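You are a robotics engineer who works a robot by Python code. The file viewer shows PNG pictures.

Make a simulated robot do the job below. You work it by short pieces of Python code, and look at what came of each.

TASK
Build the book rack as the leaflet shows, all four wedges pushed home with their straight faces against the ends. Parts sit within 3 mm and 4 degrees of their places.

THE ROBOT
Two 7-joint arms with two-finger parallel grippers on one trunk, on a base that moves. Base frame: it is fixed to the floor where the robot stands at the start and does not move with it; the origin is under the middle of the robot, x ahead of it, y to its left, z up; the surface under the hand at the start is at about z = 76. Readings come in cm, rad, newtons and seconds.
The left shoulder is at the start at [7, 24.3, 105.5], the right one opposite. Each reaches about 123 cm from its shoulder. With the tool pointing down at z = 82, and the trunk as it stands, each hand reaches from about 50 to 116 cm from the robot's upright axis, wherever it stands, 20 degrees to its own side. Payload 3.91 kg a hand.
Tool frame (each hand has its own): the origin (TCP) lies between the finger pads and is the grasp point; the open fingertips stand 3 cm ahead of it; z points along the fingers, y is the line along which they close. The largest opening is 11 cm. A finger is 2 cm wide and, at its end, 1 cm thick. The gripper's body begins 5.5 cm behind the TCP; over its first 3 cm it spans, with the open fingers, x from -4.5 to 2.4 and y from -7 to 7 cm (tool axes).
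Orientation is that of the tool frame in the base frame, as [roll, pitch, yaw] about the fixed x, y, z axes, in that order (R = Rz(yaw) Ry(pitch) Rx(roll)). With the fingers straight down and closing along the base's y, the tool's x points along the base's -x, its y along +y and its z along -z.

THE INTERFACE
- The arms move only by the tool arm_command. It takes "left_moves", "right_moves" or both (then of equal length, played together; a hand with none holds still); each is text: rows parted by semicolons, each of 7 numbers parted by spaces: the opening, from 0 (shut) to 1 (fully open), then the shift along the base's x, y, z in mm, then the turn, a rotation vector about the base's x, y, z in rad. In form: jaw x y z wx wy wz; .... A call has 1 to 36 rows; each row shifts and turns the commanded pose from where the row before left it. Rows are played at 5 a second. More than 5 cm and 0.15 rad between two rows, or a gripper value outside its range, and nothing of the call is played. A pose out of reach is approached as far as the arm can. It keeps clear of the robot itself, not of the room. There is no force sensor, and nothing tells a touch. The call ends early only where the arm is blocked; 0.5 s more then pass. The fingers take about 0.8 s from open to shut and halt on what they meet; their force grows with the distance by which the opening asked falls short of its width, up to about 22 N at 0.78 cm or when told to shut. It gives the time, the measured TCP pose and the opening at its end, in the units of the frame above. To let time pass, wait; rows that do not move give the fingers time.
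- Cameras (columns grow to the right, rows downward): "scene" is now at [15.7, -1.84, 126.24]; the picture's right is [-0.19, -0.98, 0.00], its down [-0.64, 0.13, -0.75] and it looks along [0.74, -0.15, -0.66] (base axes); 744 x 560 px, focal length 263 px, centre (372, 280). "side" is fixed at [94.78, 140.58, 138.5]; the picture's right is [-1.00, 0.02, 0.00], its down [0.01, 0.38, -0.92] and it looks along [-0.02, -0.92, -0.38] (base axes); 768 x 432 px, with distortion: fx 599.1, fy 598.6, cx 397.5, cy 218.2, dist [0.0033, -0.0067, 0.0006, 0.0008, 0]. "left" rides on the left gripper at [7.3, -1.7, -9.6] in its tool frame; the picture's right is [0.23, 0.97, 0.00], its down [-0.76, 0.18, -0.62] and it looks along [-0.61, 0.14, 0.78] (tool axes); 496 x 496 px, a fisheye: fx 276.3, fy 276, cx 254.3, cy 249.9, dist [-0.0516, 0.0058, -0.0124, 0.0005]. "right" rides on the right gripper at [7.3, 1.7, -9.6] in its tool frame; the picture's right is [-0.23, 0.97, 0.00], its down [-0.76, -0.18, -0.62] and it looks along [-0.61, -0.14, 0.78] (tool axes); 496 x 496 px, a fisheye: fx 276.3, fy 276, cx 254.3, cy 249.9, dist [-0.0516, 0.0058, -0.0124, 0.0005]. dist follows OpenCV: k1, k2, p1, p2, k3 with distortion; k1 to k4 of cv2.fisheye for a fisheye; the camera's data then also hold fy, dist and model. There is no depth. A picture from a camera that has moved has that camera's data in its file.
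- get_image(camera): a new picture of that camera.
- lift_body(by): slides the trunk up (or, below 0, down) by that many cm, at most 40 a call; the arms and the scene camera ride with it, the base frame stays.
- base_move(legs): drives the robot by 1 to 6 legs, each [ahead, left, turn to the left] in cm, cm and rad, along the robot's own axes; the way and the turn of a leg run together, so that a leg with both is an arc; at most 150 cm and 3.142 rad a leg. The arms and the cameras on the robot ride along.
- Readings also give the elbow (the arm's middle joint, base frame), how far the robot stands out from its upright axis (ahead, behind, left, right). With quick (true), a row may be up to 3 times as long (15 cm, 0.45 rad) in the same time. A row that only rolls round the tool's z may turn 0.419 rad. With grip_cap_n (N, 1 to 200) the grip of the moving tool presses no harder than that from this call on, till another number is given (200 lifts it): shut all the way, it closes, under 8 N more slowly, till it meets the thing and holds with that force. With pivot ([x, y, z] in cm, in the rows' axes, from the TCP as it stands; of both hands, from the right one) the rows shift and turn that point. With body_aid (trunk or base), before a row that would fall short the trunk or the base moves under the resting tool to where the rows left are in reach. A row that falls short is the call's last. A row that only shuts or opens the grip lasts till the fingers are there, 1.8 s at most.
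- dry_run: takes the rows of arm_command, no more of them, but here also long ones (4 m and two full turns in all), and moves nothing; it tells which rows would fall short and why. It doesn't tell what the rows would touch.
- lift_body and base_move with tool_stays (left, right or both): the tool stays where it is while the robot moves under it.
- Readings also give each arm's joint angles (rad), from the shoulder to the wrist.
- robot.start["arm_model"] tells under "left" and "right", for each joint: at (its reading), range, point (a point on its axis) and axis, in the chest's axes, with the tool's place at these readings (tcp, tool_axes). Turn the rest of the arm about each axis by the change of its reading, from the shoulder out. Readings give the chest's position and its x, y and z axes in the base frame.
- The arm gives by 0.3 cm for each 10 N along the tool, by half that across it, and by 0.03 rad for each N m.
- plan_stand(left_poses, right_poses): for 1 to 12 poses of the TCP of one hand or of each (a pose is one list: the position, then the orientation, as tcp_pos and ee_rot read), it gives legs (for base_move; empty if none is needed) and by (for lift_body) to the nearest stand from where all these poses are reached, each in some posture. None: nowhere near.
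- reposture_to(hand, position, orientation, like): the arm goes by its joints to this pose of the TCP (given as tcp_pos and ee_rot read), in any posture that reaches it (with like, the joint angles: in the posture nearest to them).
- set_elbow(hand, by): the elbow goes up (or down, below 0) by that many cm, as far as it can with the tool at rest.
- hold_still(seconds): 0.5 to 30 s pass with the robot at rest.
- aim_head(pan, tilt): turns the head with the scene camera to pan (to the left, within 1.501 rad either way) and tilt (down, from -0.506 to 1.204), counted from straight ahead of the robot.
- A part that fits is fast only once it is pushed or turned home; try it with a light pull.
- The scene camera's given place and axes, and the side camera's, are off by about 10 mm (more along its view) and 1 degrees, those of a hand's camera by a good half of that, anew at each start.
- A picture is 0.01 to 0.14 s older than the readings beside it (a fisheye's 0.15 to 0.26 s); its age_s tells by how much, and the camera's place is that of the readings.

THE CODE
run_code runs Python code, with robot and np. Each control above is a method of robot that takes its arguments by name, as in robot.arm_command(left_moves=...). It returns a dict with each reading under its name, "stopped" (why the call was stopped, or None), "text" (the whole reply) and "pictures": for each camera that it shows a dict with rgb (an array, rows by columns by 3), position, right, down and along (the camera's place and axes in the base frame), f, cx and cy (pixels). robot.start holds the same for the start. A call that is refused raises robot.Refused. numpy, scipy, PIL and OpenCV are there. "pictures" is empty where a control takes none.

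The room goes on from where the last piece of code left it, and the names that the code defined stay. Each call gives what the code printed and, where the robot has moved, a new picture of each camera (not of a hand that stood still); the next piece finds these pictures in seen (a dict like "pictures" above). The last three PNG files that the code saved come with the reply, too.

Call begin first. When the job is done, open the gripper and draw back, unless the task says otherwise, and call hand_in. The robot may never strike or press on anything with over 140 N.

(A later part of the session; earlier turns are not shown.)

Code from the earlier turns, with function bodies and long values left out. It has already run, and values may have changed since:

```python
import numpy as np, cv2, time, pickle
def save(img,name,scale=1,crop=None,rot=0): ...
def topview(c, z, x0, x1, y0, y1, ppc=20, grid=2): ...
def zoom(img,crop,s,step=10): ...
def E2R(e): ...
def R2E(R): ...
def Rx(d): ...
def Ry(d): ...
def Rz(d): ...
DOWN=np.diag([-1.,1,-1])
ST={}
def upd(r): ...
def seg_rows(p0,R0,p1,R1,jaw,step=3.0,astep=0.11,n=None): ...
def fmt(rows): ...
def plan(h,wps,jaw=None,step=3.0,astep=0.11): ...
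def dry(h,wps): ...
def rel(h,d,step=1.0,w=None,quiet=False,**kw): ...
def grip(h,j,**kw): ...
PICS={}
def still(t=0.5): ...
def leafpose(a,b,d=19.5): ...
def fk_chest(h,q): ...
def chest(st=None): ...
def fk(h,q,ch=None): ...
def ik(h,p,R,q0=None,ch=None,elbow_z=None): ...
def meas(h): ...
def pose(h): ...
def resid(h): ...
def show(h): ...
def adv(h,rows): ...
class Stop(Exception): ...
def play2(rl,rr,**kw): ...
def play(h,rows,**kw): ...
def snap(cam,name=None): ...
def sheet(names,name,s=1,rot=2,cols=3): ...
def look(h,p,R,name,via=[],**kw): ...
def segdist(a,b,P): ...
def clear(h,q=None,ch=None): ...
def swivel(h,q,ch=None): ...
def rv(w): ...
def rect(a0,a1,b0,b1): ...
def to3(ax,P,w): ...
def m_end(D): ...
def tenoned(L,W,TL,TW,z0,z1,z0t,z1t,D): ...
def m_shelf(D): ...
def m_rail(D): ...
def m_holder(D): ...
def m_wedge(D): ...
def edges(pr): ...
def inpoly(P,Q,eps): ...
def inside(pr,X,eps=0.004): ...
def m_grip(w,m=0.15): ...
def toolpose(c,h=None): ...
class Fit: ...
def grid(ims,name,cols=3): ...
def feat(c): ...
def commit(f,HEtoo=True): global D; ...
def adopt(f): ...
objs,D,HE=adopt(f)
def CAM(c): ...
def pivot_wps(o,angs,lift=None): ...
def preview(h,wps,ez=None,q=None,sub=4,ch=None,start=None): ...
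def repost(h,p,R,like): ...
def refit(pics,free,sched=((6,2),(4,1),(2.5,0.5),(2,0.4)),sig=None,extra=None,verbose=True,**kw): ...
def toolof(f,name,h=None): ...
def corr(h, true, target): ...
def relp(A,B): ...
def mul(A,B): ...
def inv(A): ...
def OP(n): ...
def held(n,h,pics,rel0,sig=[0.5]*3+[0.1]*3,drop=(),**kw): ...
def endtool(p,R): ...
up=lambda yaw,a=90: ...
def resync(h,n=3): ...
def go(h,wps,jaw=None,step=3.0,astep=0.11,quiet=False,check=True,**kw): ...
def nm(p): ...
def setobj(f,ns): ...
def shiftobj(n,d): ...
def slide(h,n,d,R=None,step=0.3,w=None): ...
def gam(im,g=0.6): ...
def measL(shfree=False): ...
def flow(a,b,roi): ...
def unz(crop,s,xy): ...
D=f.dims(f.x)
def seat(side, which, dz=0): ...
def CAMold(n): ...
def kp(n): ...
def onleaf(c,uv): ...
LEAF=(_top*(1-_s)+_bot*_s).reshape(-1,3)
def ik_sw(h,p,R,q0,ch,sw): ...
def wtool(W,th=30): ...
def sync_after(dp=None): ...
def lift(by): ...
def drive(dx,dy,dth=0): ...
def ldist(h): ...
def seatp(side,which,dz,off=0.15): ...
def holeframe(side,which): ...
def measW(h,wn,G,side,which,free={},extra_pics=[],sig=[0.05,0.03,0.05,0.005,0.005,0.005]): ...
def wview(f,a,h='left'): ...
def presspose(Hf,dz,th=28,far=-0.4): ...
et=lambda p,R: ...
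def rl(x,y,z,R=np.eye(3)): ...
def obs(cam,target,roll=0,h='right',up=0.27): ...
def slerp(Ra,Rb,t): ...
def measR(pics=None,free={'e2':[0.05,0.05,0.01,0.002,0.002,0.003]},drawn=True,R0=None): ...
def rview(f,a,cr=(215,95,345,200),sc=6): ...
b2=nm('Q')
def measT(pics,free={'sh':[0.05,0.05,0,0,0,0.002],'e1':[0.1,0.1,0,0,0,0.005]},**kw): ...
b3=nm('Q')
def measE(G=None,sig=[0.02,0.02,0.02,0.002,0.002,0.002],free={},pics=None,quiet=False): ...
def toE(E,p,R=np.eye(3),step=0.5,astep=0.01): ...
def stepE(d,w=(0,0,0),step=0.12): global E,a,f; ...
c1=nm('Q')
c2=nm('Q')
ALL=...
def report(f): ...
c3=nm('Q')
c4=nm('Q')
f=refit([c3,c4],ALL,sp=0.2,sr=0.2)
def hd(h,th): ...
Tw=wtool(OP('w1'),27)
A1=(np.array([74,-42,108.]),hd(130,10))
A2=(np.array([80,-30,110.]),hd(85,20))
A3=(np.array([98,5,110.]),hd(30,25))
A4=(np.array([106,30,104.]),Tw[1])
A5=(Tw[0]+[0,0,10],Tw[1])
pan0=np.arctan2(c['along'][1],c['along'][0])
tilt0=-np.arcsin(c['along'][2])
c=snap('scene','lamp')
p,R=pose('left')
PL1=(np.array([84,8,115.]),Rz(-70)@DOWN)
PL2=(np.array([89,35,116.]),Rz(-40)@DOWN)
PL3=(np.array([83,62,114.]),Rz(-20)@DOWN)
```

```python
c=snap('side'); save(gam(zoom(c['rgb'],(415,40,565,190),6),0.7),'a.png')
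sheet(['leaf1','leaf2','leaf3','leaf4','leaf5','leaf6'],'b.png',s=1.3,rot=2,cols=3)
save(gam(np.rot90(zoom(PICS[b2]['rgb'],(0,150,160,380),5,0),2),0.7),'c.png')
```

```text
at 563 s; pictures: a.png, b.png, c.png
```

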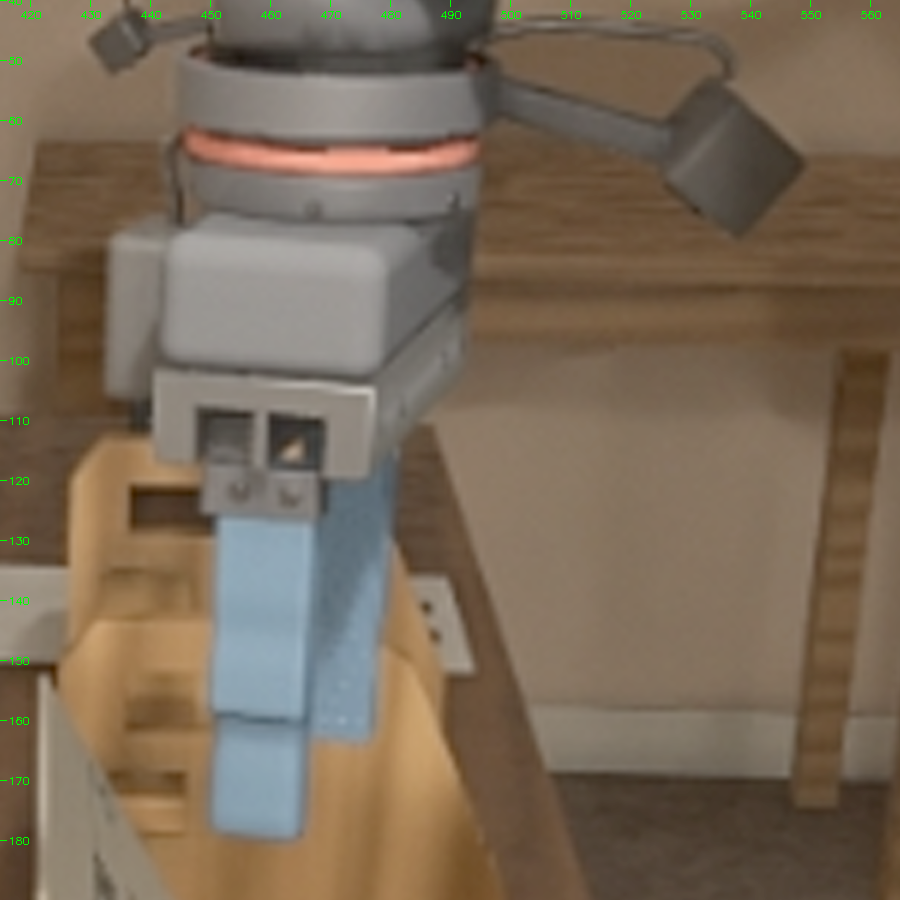

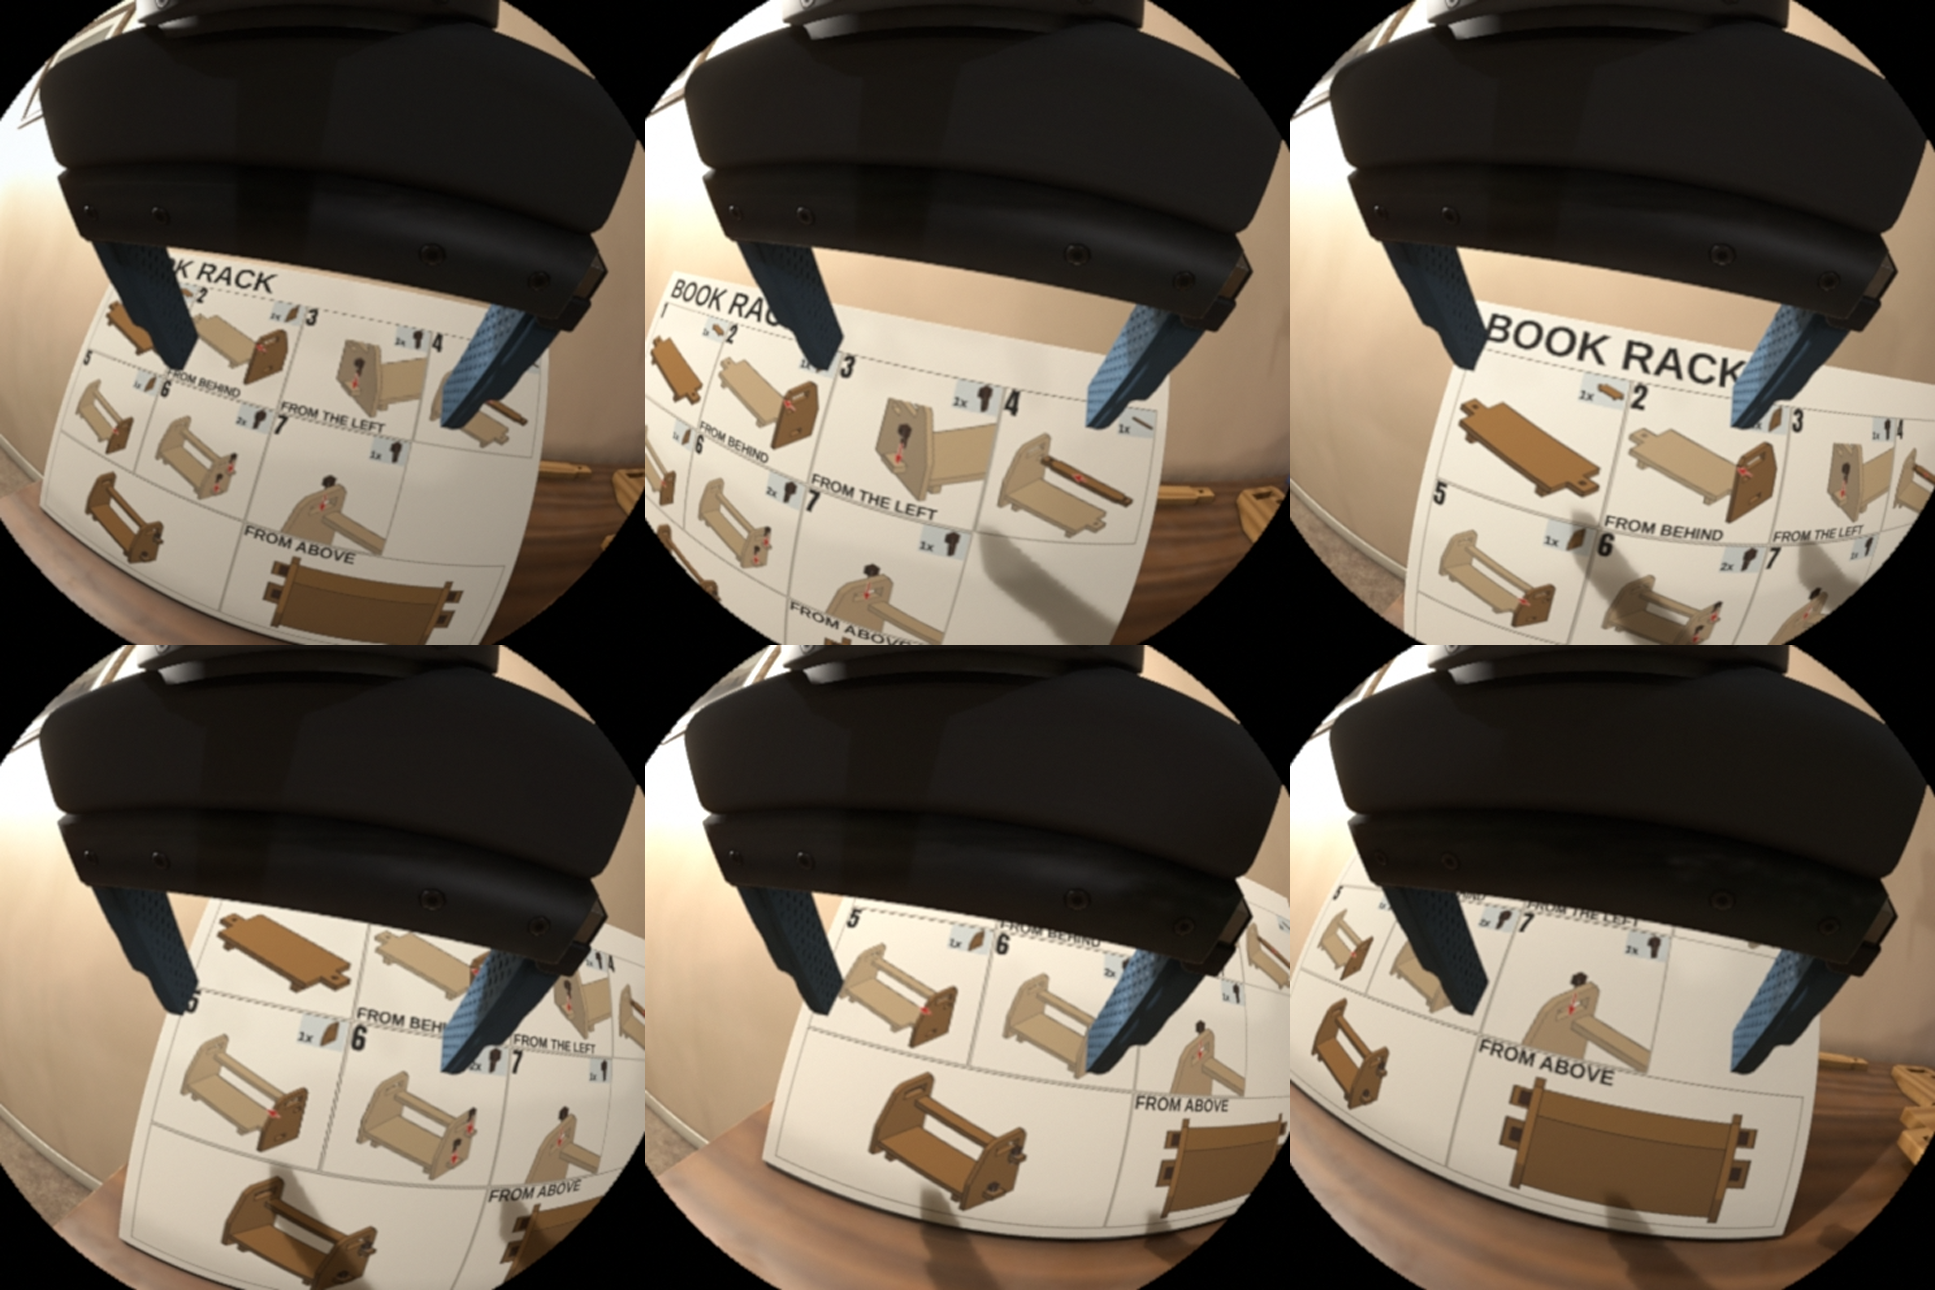

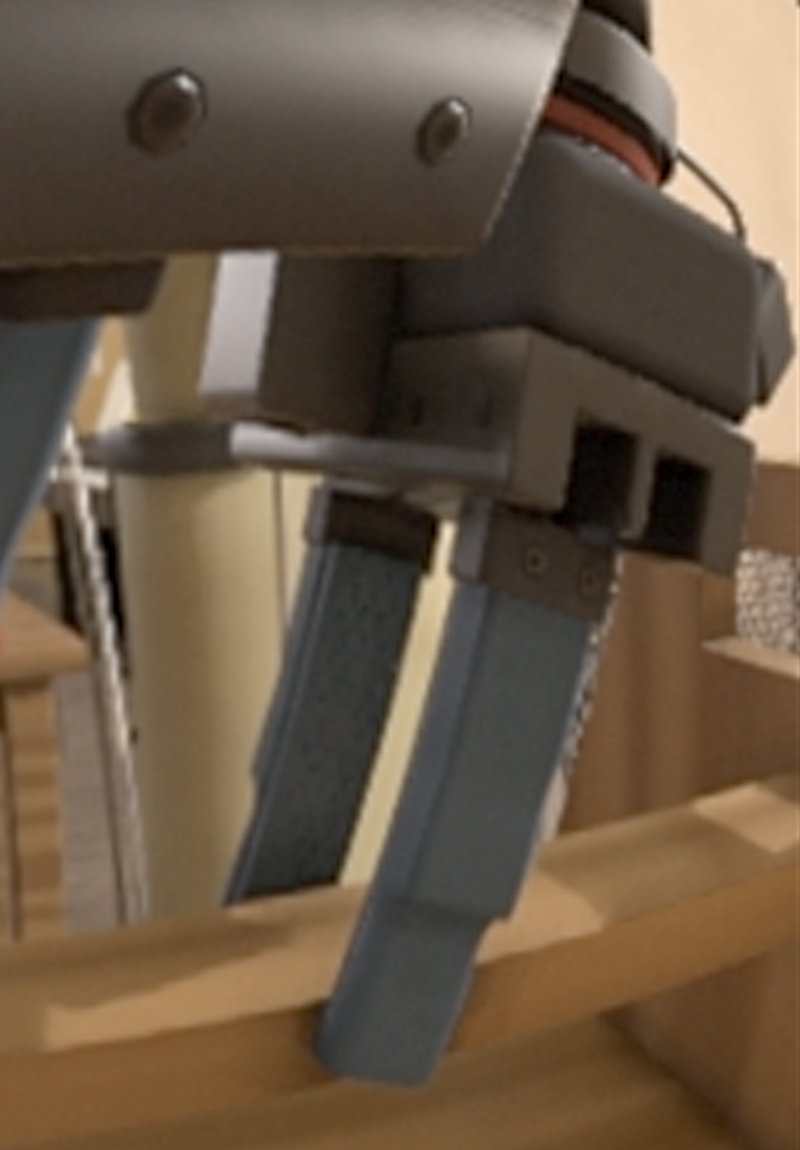

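```python
def wtool2(W,th=31,cx=-0.3,cz=-0.65):
    R=Ry(-th)@DOWN; return mul(W,(np.array([cx,0,cz])-3*R[:,2]+R[:,0],R))
cp,cR=chest()
q0=np.array([1.5,-0.35,-2.48,1.03,1.35,-0.81,1.81])
for dy,dz in((0,0),(0,6),(12,0),(12,6),(24,0),(24,6),(-8,0)):
    ch=(cp+[0,dy,dz],cR); out=[]
    for sw in(20,40,60):
        T=wtool2(OP('w1')); r=ik_sw('right',T[0],T[1],q0,ch,sw); q=r[0]
        p_,R_,pts=fk('right',q,ch); out.append('sw%d: e%.1f d%.1f elb%s'%(swivel('right',q,ch),np.linalg.norm(p_-T[0]),segdist(pts[3],pts[5],LEAF),pts[3].round(0)))
    print(dy,dz,out)
print(LEAF[LEAF[:,2].argmax()],LEAF.min(0),LEAF.max(0), ST['stands out'])
```

```text
0 0 ['sw20: e0.0 d8.6 elb[ 85.   5. 126.]', 'sw40: e0.0 d9.0 elb[ 84.  10. 132.]', 'sw51: e0.0 d9.0 elb[ 83.  14. 135.]']
0 6 ['sw20: e0.0 d8.3 elb[ 83.   7. 127.]', 'sw40: e0.0 d8.7 elb[ 83.  12. 133.]', 'sw47: e0.0 d8.7 elb[ 82.  14. 134.]']
12 0 ['sw20: e0.0 d9.2 elb[ 87.   5. 127.]', 'sw40: e0.0 d9.7 elb[ 87.  12. 135.]', 'sw52: e0.0 d9.7 elb[ 87.  17. 138.]']
12 6 ['sw20: e0.0 d9.1 elb[ 85.   7. 129.]', 'sw40: e0.0 d9.6 elb[ 86.  13. 136.]', 'sw49: e0.0 d9.6 elb[ 86.  17. 138.]']
24 0 ['sw20: e0.0 d9.2 elb[ 86.   6. 128.]', 'sw40: e0.0 d9.9 elb[ 88.  13. 136.]', 'sw51: e0.0 d10.0 elb[ 88.  18. 140.]']
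24 6 ['sw20: e0.0 d9.1 elb[ 85.   8. 130.]', 'sw40: e0.0 d9.8 elb[ 88.  15. 137.]', 'sw49: e0.0 d9.9 elb[ 88.  19. 140.]']
-8 0 ['sw20: e0.0 d7.5 elb[ 81.   5. 124.]', 'sw28: e0.0 d7.8 elb[ 81.   7. 126.]', 'sw28: e0.1 d7.8 elb[ 81.   7. 126.]']
[ 88.3  65.2 103. ] [71.9 24.2 76. ] [ 88.3  66.4 103. ] [61.5, 27.0, 86.3, 86.8]
at 563 s; pictures: none, as the robot has not moved
```

```python
p,R=pose('right'); grip('right',3.1/11)
Ts=wtool2(seatp('R','sh',0)); Tr=wtool2(seatp('R','ra',0),15)
out=-holeframe('R','sh')[1][:,0]
V1=(Tr[0]+out*3+[0,0,7],Tr[1]); V2=(Ts[0]+out*4+[0,0,6],Ts[1])
go('right',[(np.array([74,-42,106.]),hd(130,10)),V1],step=2.5); still(0.6); v1=nm('Q'); snap('right',v1)
go('right',[(V2[0]+out*2+[0,0,8],V2[1]),V2],step=2); still(0.6); v2=nm('Q'); snap('right',v2)
f=refit([v1,v2,c2,b3,b2,c4],ALL,sp=0.2,sr=0.2,freeD=['sTL','rTL','k0','k1','kw','rt']); report(f); print({k:round(v,3) for k,v in f.dims(f.x).items() if k in f.freeD})
grid([gam(f.draw(v1,2,None,2),0.7),gam(f.draw(v2,2,None,2),0.7)],'a.png',2)
```

```text
right cmd [ 71.38 -36.45 103.39] err [-0.21  0.08  0.06] deg [0.22 0.06 0.05] grip 3.1 q [ 1.29  1.69 -1.72  2.32  1.3  -1.23 -2.39] elb [ 32. -63. 140.] t 564.0
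right cmd [ 77.04 -40.05 100.87] err [ 0.09 -0.01  0.23] deg [0.19 0.02 0.08] grip 3.1 q [ 1.22  1.65 -1.66  2.09  1.62 -1.04 -1.12] elb [ 34. -63. 140.] t 568.0
right cmd [ 70.72 -41.19  89.69] err [-0.09  0.15  0.02] deg [-0.01 -0.03  0.22] grip 3.1 q [ 1.13  1.64 -1.87  1.96  2.   -0.74 -1.6 ] elb [ 34. -63. 139.] t 571.3
fit: n=1545 med=0.19 px
shelf [ 72.67 -17.83  75.98] yaw -4.78
  e2 [ 0.47 15.98  0.02] [-0.07  0.08 -0.05]
  e1 [  0.45 -15.69  -0.02] [0.04 0.08 0.05]
  ra [ 6.17  0.16 13.19] [-0.04  0.22  0.11]
{'sTL': np.float64(4.688), 'k0': np.float64(1.683), 'k1': np.float64(2.85), 'kw': np.float64(1.301), 'rTL': np.float64(4.789), 'rt': np.float64(1.562)}
at 572 s; pictures: scene, right, side, a.png
```

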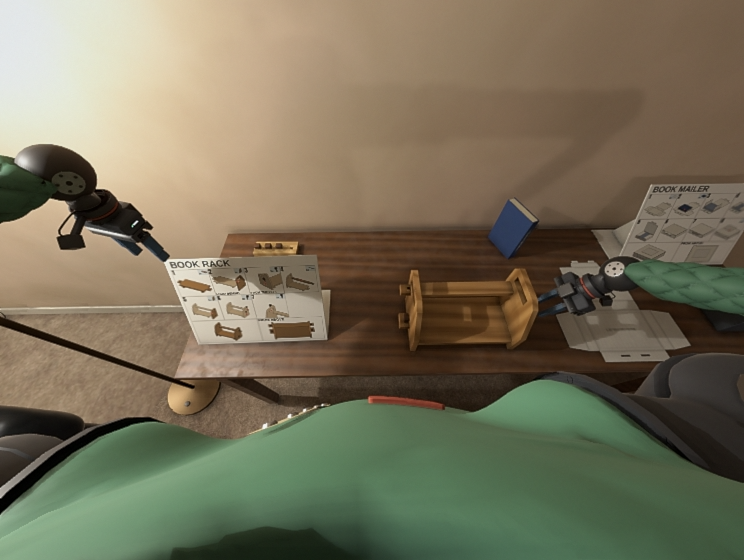

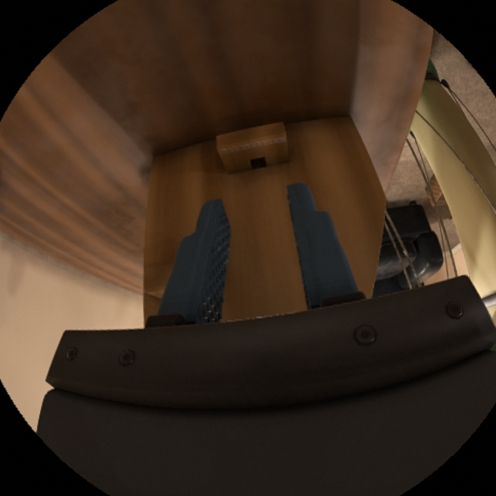

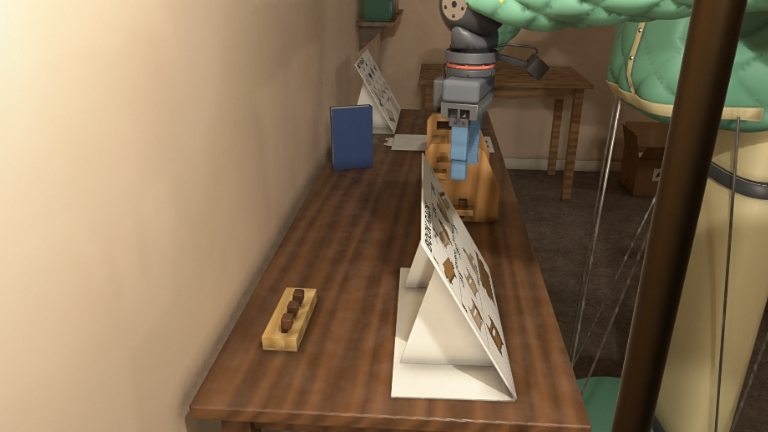

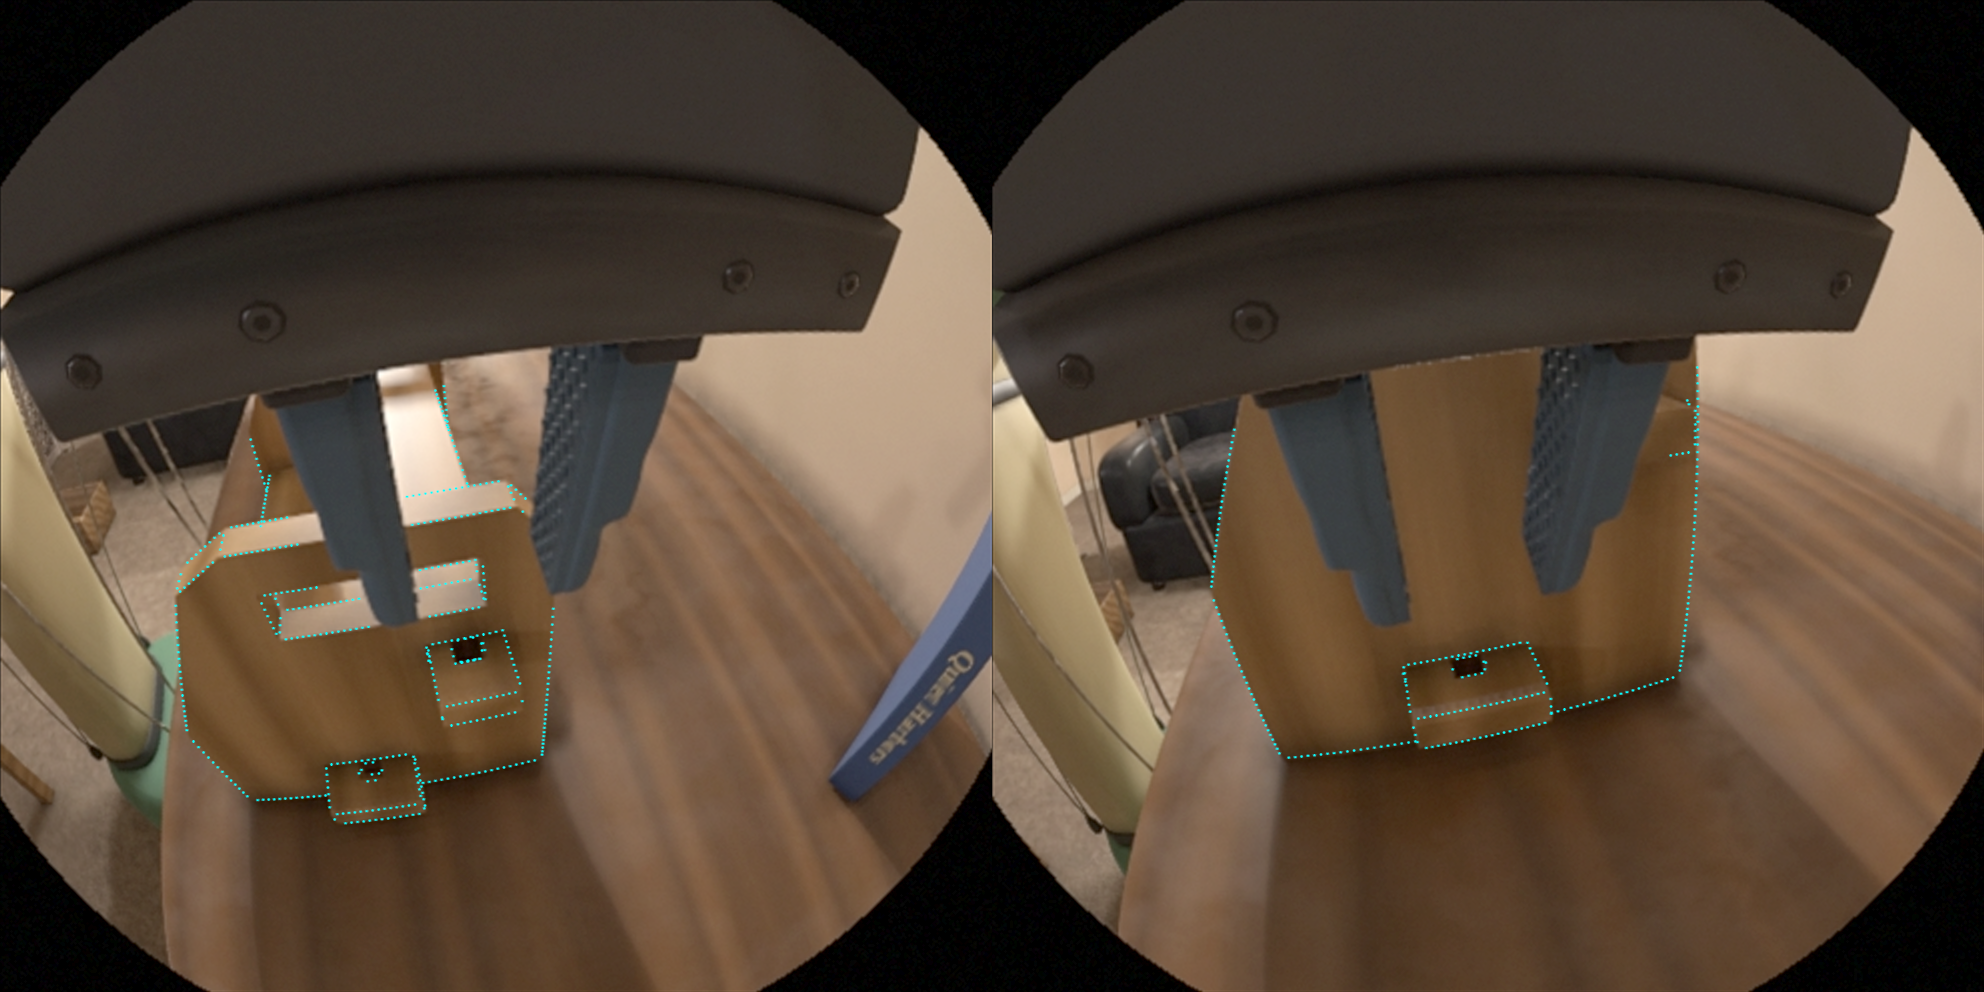

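```python
def rackfit(pics,freeD=(),sy=0.015,extra=None,**kw):
    ex={'e1':dict(model='end',p=np.array([0.5,-15.81,0]),R=np.eye(3),frame='sh',free=[0.05,sy,0.02,0.003,0.002,0.002]),
        'e2':dict(model='end',p=np.array([0.5,15.82,0]),R=np.eye(3),frame='sh',free=[0.05,0.05,0.02,0.003,0.002,0.002]),
        'ra':dict(model='rail',p=np.array([6.2,0,13.18]),R=np.eye(3),frame='sh',free=[0.05,sy*2,0.04,0.001,0.004,0.002])}
    ex.update(extra or {})
    return refit(pics,{'sh':[0.3,0.3,0,0,0,0.006]},extra=ex,sp=0.2,sr=0.2,freeD=freeD,**kw)
D0=dict(D); D['sTL']=4.8; D['rTL']=4.8; D['k1']=2.82; D['k0']=1.5
f=rackfit([v1,v2,c2,c3,c4,c1],freeD=['sTL','rTL','k1','kw','rt']); report(f); print({k:round(v,3) for k,v in f.dims(f.x).items() if k in f.freeD})
grid([gam(f.draw(v1,8,(225,120,315,195),2),0.6),gam(f.draw(v2,8,(205,110,295,185),2),0.6),gam(np.rot90(zoom(PICS[v1]['rgb'],(225,120,315,195),8,0),2),0.6),gam(np.rot90(zoom(PICS[v2]['rgb'],(205,110,295,185),8,0),2),0.6)],'a.png',2)
```

```text
fit: n=1771 med=0.18 px
shelf [ 72.71 -17.73  75.98] yaw -4.76
  e2 [ 0.49 15.84  0.  ] [-0.02 -0.02 -0.01]
  e1 [  0.47 -15.81  -0.01] [ 0.01 -0.02  0.01]
  ra [ 6.17  0.   13.19] [-0.01  0.    0.05]
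{'sTL': np.float64(4.81), 'k1': np.float64(2.766), 'kw': np.float64(1.324), 'rTL': np.float64(4.775), 'rt': np.float64(1.578)}
at 572 s; pictures: a.png
```

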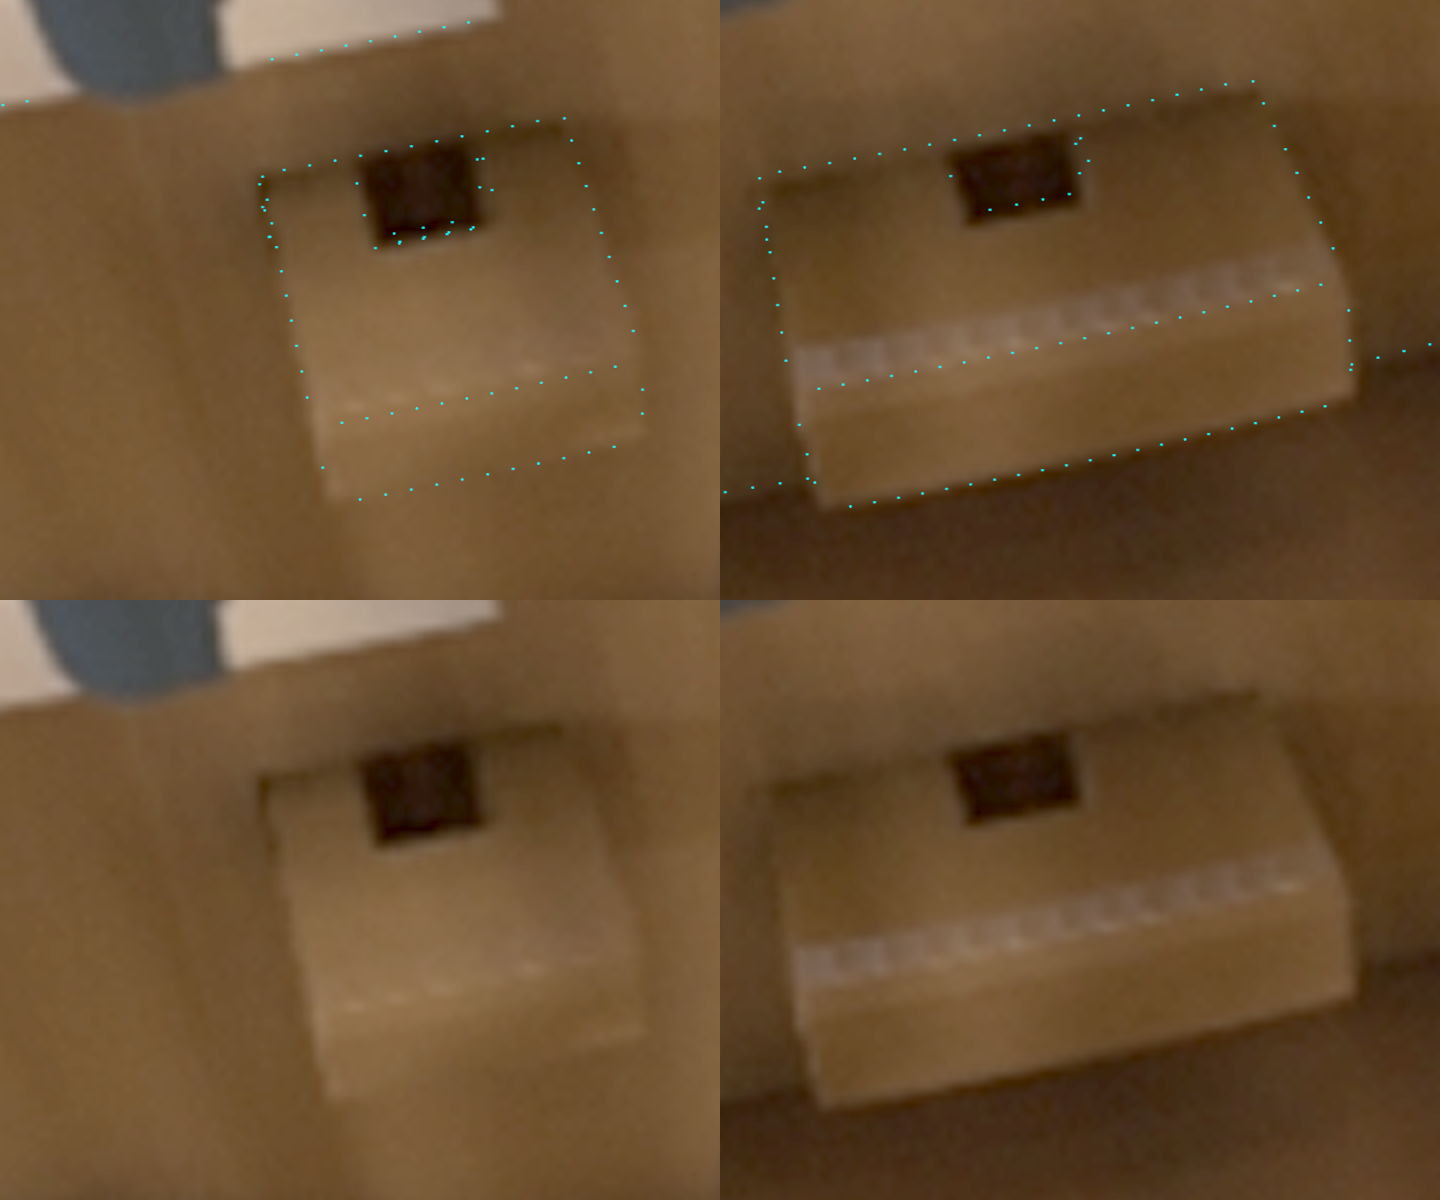

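```python
D.update(sTL=4.8,rTL=4.8,k1=2.82,k0=1.5,kw=1.3,rt=1.6)
f=rackfit([v1,v2,c2,c3,c4,c1]); report(f)
for n in('e1','e2','ra'): objs[n]['p'],objs[n]['R']=f.opose(n,f.x)
setobj(f,['sh']); S=OP('sh')
objs['w0']['p'],objs['w0']['R']=seatp('L','sh',0,0.03)
p,R=pose('right'); Tw=wtool2(OP('w1'))
A1=(np.array([71,-44,104.]),hd(85,27)); A2=(np.array([82,-28,110.]),hd(70,25)); A3=(np.array([98,5,110.]),hd(30,25)); A4=(np.array([108,32,104.]),Tw[1])
go('right',[(p+out*2+[0,0,4],R),A1,A2,A3],step=3); print(ldist('right'))
go('right',[A4],step=3); print(ldist('right'))
go('right',[(Tw[0]+[1,0,12],Tw[1])],step=2.5); print(ldist('right'))
```

```text
fit: n=1769 med=0.19 px
shelf [ 72.71 -17.72  75.98] yaw -4.75
  e2 [ 0.49 15.84  0.  ] [-0.02 -0.02 -0.01]
  e1 [  0.46 -15.81  -0.01] [ 0.04 -0.02 -0.01]
  ra [ 6.17  0.02 13.18] [-0.01 -0.01  0.05]
right cmd [ 98.   5. 110.] err [-0.   -0.04  0.22] deg [-0.04 -0.2   0.17] grip 3.1 q [ 1.36  0.83 -1.58  2.12  1.03 -1.2   0.84] elb [ 73. -46. 132.] t 579.0
(np.float64(34.3), -2)
right cmd [108.  32. 104.] err [-0.02 -0.01  0.11] deg [ 0.03  0.02 -0.1 ] grip 3.1 q [ 1.29  0.2  -1.58  1.62  0.72 -1.5   1.56] elb [ 86. -16. 124.] t 581.7
(np.float64(20.6), -8)
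right cmd [109.26  44.24  94.82] err [-0.06  0.05  0.11] deg [-0.33  0.28 -0.06] grip 3.1 q [ 1.2  -0.04 -1.63  1.29  0.65 -1.4   1.55] elb [ 85.  -3. 120.] t 583.8
(np.float64(13.8), -11)
at 584 s; pictures: scene, right, side
```

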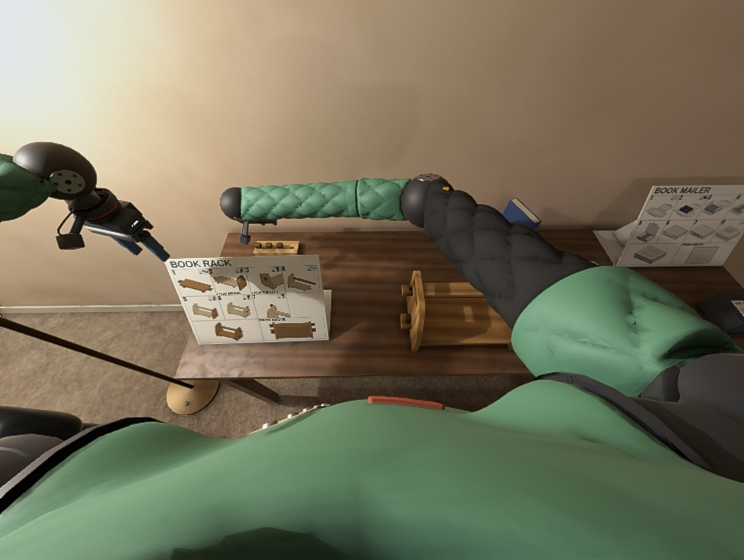

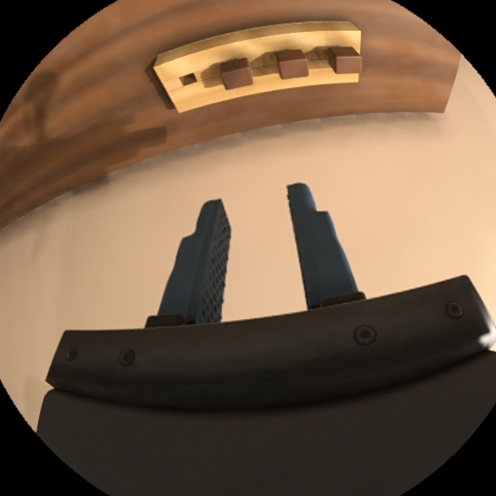

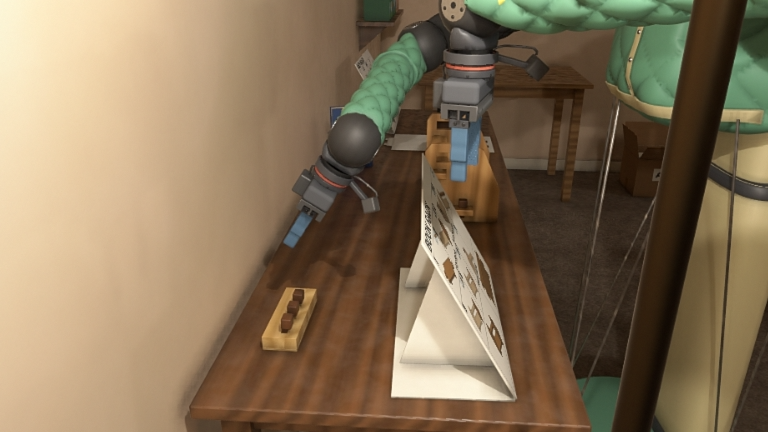

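```python
upd(robot.set_elbow(hand='right',by=16)); show('right'); print(ldist('right'))
still(0.5); h0=nm('H'); snap('right',h0)
go('right',[(Tw[0]+[0,0,4.5],Tw[1])],step=2); print(ldist('right')); still(0.6); h1=nm('H'); snap('right',h1)
WF=[0.15,0.15,0.1,0.02,0.02,0.03]
f=refit([h0,h1],{'w1':WF,'w2':WF,'w3':WF,'ho':[0.1,0.1,0,0,0,0.005]},sp=0.15,sr=0.15)
for n in('w1','w2','w3'): print(n,relp(OP(n),f.opose(n,f.x)))
T=toolof(f,h1); print('true-cmd',T[0]-pose('right')[0])
rview(f,h1,(170,40,380,215),4)
```

```text
right cmd [109.26  44.24  94.82] err [-0.06  0.06  0.11] deg [-0.11  0.09  0.09] grip 3.1 q [ 1.54 -0.15 -2.11  1.28  1.05 -1.1   1.82] elb [ 87.   2. 136.] t 585.5
(np.float64(14.5), 25)
right cmd [108.26  44.24  87.32] err [-0.03  0.01  0.22] deg [-0.2   0.1   0.14] grip 3.1 q [ 1.41 -0.16 -2.1   1.22  0.94 -1.1   1.82] elb [ 86.   2. 129.] t 588.1
(np.float64(10.6), 20)
fit: n=445 med=0.12 px
w1 (array([ 0.026, -0.039, -0.065]), array([ 0.305, -0.021, -0.404]))
w2 (array([ 0.02, -0.04,  0.01]), array([-0.077,  0.224,  0.636]))
w3 (array([0.003, 0.041, 0.02 ]), array([-0.79 ,  0.194, -0.853]))
true-cmd [-0.059  0.029  0.107]
at 589 s; pictures: scene, right, side, a.png
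```

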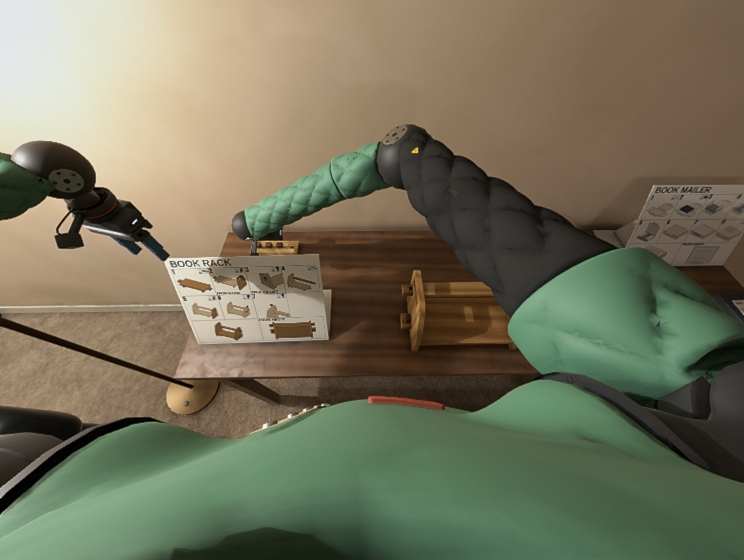

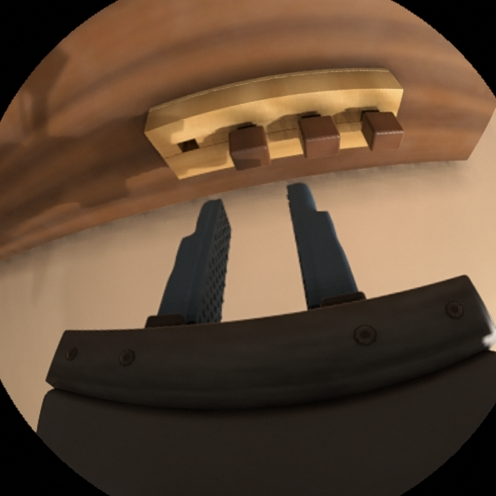

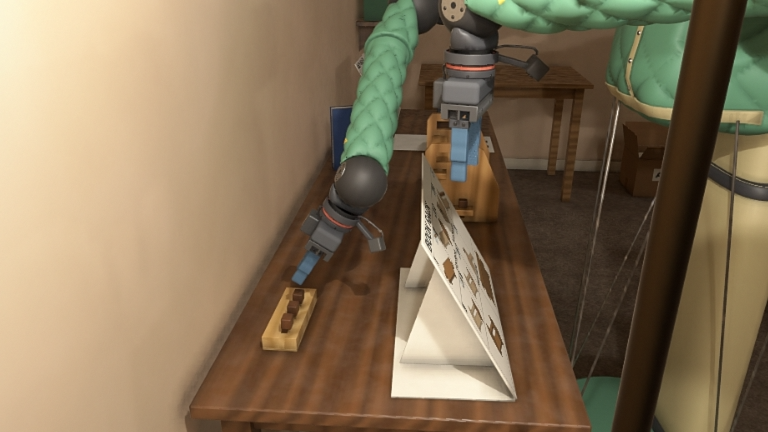

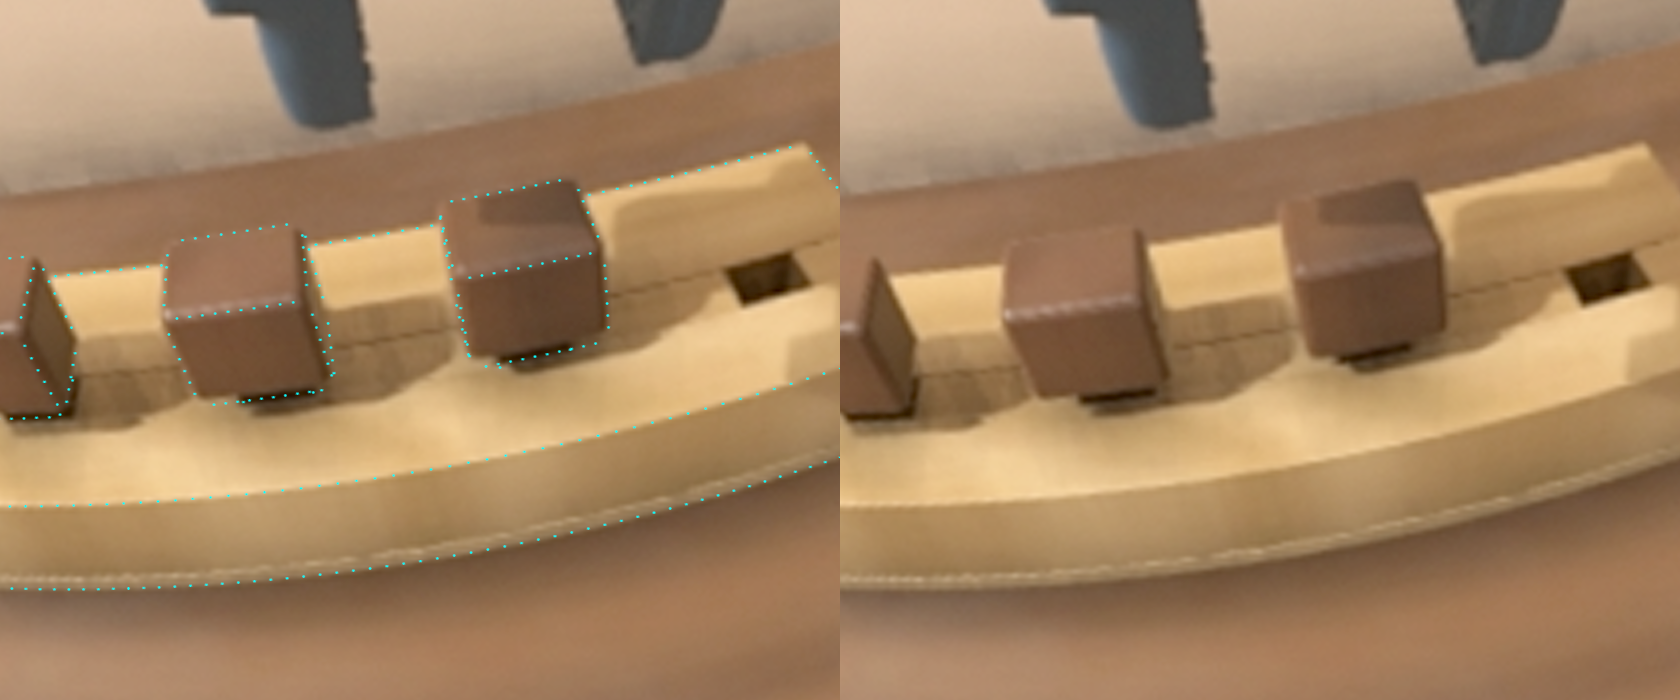

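```python
setobj(f,['w1','w2','w3','ho'])
Tw=wtool2(OP('w1'),31,-0.3,-0.65)
go('right',[corr('right',T,(Tw[0]+[0,0,1.8],Tw[1]))],step=1); print(ldist('right')); still(0.6); h2=nm('H'); snap('right',h2)
f=refit([h1,h2],{'w1':WF},sp=0.15,sr=0.15); T=toolof(f,h2); print('tool vs goal',relp(wtool2(f.opose('w1',f.x)),T))
go('right',[corr('right',T,Tw)],step=0.6); print(ldist('right')); still(0.6); h3=nm('H'); snap('right',h3)
f=refit([h1,h2,h3],{'w1':WF},sp=0.15,sr=0.15); T=toolof(f,h3); print('tool vs goal',relp(wtool2(f.opose('w1',f.x)),T))
rview(f,h3,(190,110,330,260),5)
```

```text
right cmd [108.34  44.18  84.45] err [0.08 0.02 0.23] deg [-0.38 -0.09 -0.1 ] grip 3.1 q [ 1.36 -0.16 -2.09  1.17  0.9  -1.09  1.82] elb [ 86.   3. 127.] t 589.7
(np.float64(9.7), 18)
fit: n=513 med=0.15 px
tool vs goal (array([-1.009,  0.028, -1.442]), array([-0.519,  0.327, -0.237]))
right cmd [108.33  44.11  82.65] err [0.05 0.04 0.13] deg [-0.21 -0.01  0.15] grip 3.1 q [ 1.33 -0.17 -2.1   1.14  0.89 -1.07  1.81] elb [ 85.   3. 125.] t 591.6
(np.float64(8.9), 18)
fit: n=787 med=0.16 px
tool vs goal (array([-0.143, -0.136,  0.221]), array([-0.695,  0.068, -1.096]))
at 592 s; pictures: scene, right, side, a.png
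```

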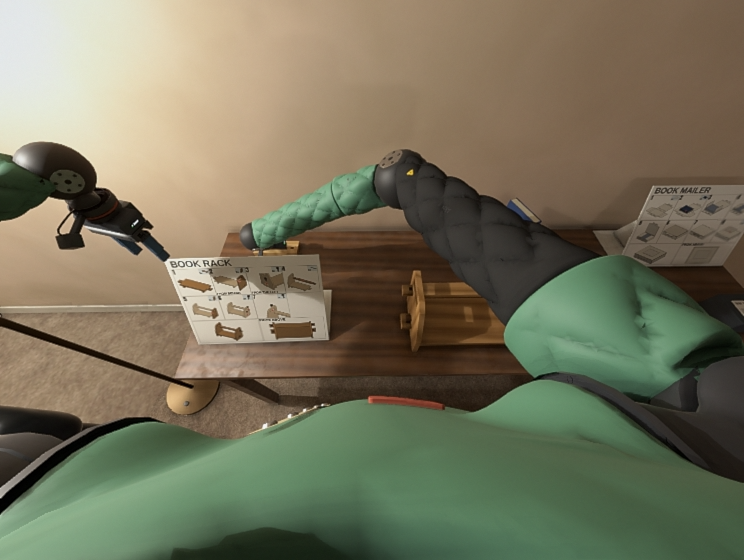

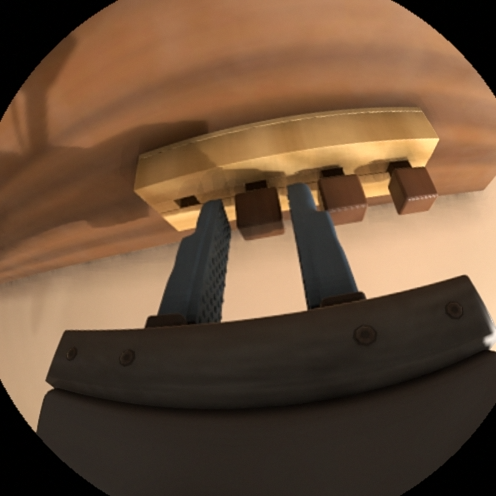

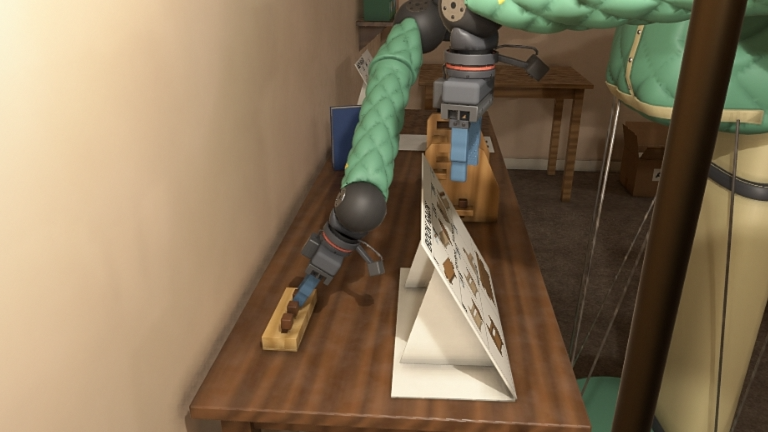

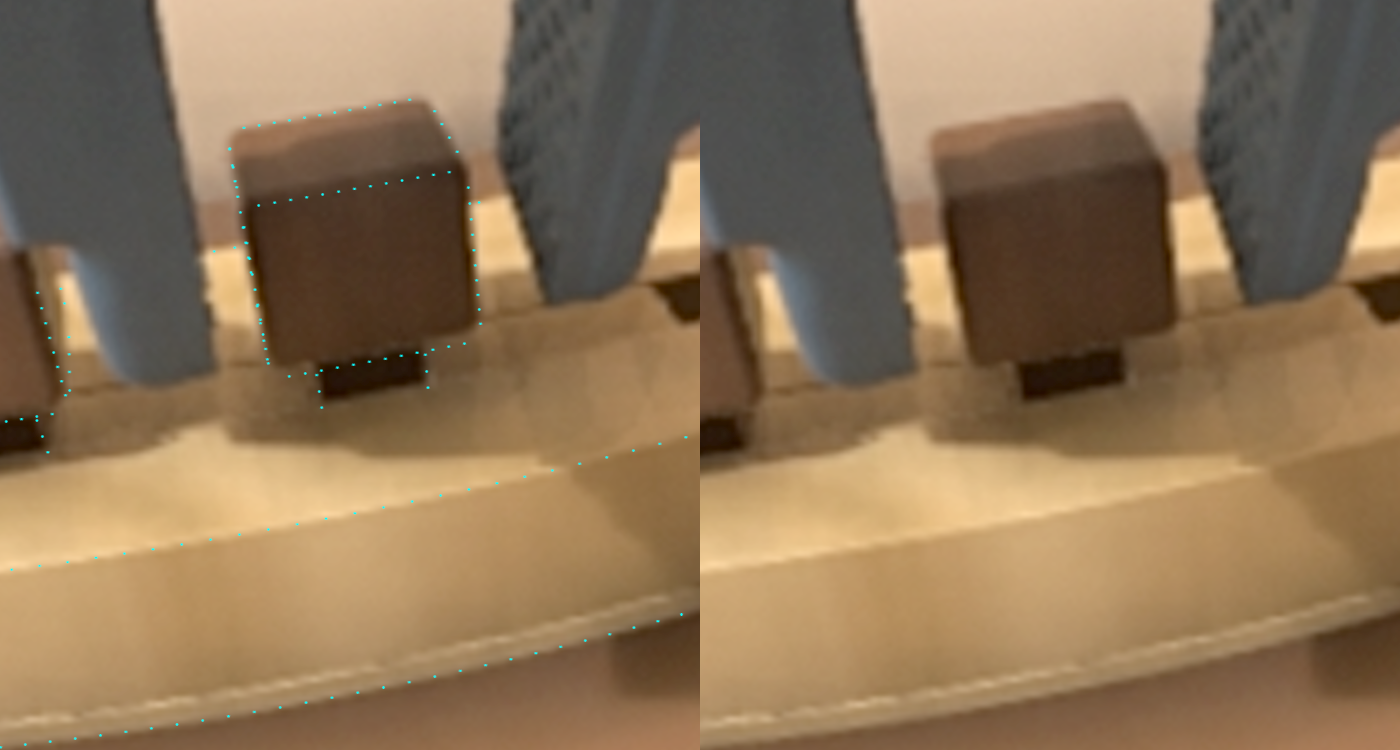

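```python
W=f.opose('w1',f.x); print('finger corner in wedge frame',relp(W,mul(T,(np.array([-1,0,3.]),np.eye(3))))[0])
rel('right',W[1]@[-0.22,0.06,0.1],step=0.3,quiet=True); still(0.6); h4=nm('H'); snap('right',h4)
f=refit([h2,h3,h4],{'w1':WF},sp=0.15,sr=0.15); T=toolof(f,h4); W=f.opose('w1',f.x)
print('finger corner in wedge frame',relp(W,mul(T,(np.array([-1,0,3.]),np.eye(3))))[0])
G0=mul(inv(T),W)
grip('right',2.5/11); grip('right',0)
rel('right',[0,0,1.2],step=0.4,quiet=True); rel('right',[0,0,2],step=0.7,quiet=True); rel('right',[0,0,5],step=1.5); print(ldist('right'))
still(0.6); h5=nm('H'); snap('right',h5); snap('side','h5s')
objs['w1']['pics']=[]
f,G1=held('w1','right',[h5],G0,sig=[0.15,0.15,0.15,0.03,0.03,0.03],sp=0.15,sr=0.15); print(G1); print(relp(G0,G1))
print('finger corner in wedge frame',mul(inv(G1),(np.array([-1,0,3.]),np.eye(3)))[0],'tilt',np.degrees(np.arccos(-G1[1][2,2])))
rview(f,h5,(190,110,330,260),5); save(gam(zoom(PICS['h5s']['rgb'],(265,200,395,330),7),0.7),'b.png')
```

```text
finger corner in wedge frame [-0.067 -0.08  -0.769]
fit: n=822 med=0.20 px
finger corner in wedge frame [-0.459 -0.05  -0.592]
right cmd [108.11  44.2   82.74] err [ 0.06 -0.03  0.24] deg [-0.2   0.1   0.15] grip 2.49 q [ 1.33 -0.17 -2.1   1.14  0.89 -1.07  1.81] elb [ 86.   3. 125.] t 593.9
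right cmd [108.11  44.2   82.74] err [ 0.07 -0.01  0.25] deg [-0.23  0.22  0.06] grip 2.09 q [ 1.33 -0.17 -2.1   1.14  0.89 -1.08  1.81] elb [ 86.   3. 125.] t 594.5
right cmd [108.11  44.2   90.94] err [0.04 0.1  0.2 ] deg [-0.23  0.22  0.17] grip 2.09 q [ 1.44 -0.13 -2.05  1.27  0.95 -1.14  1.81] elb [ 87.   1. 131.] t 597.8
(np.float64(11.8), 18)
fit: n=234 med=0.13 px
(array([-1.755,  0.029,  2.827]), array([[-0.83 , -0.008, -0.558],
       [-0.003,  1.   , -0.01 ],
       [ 0.558, -0.006, -0.83 ]]))
(array([ 0.077, -0.017, -0.033]), array([0.335, 0.55 , 0.053]))
finger corner in wedge frame [-0.53  -0.036 -0.565] tilt 33.918316841693475
at 598 s; pictures: scene, right, side, a.png, b.png
```

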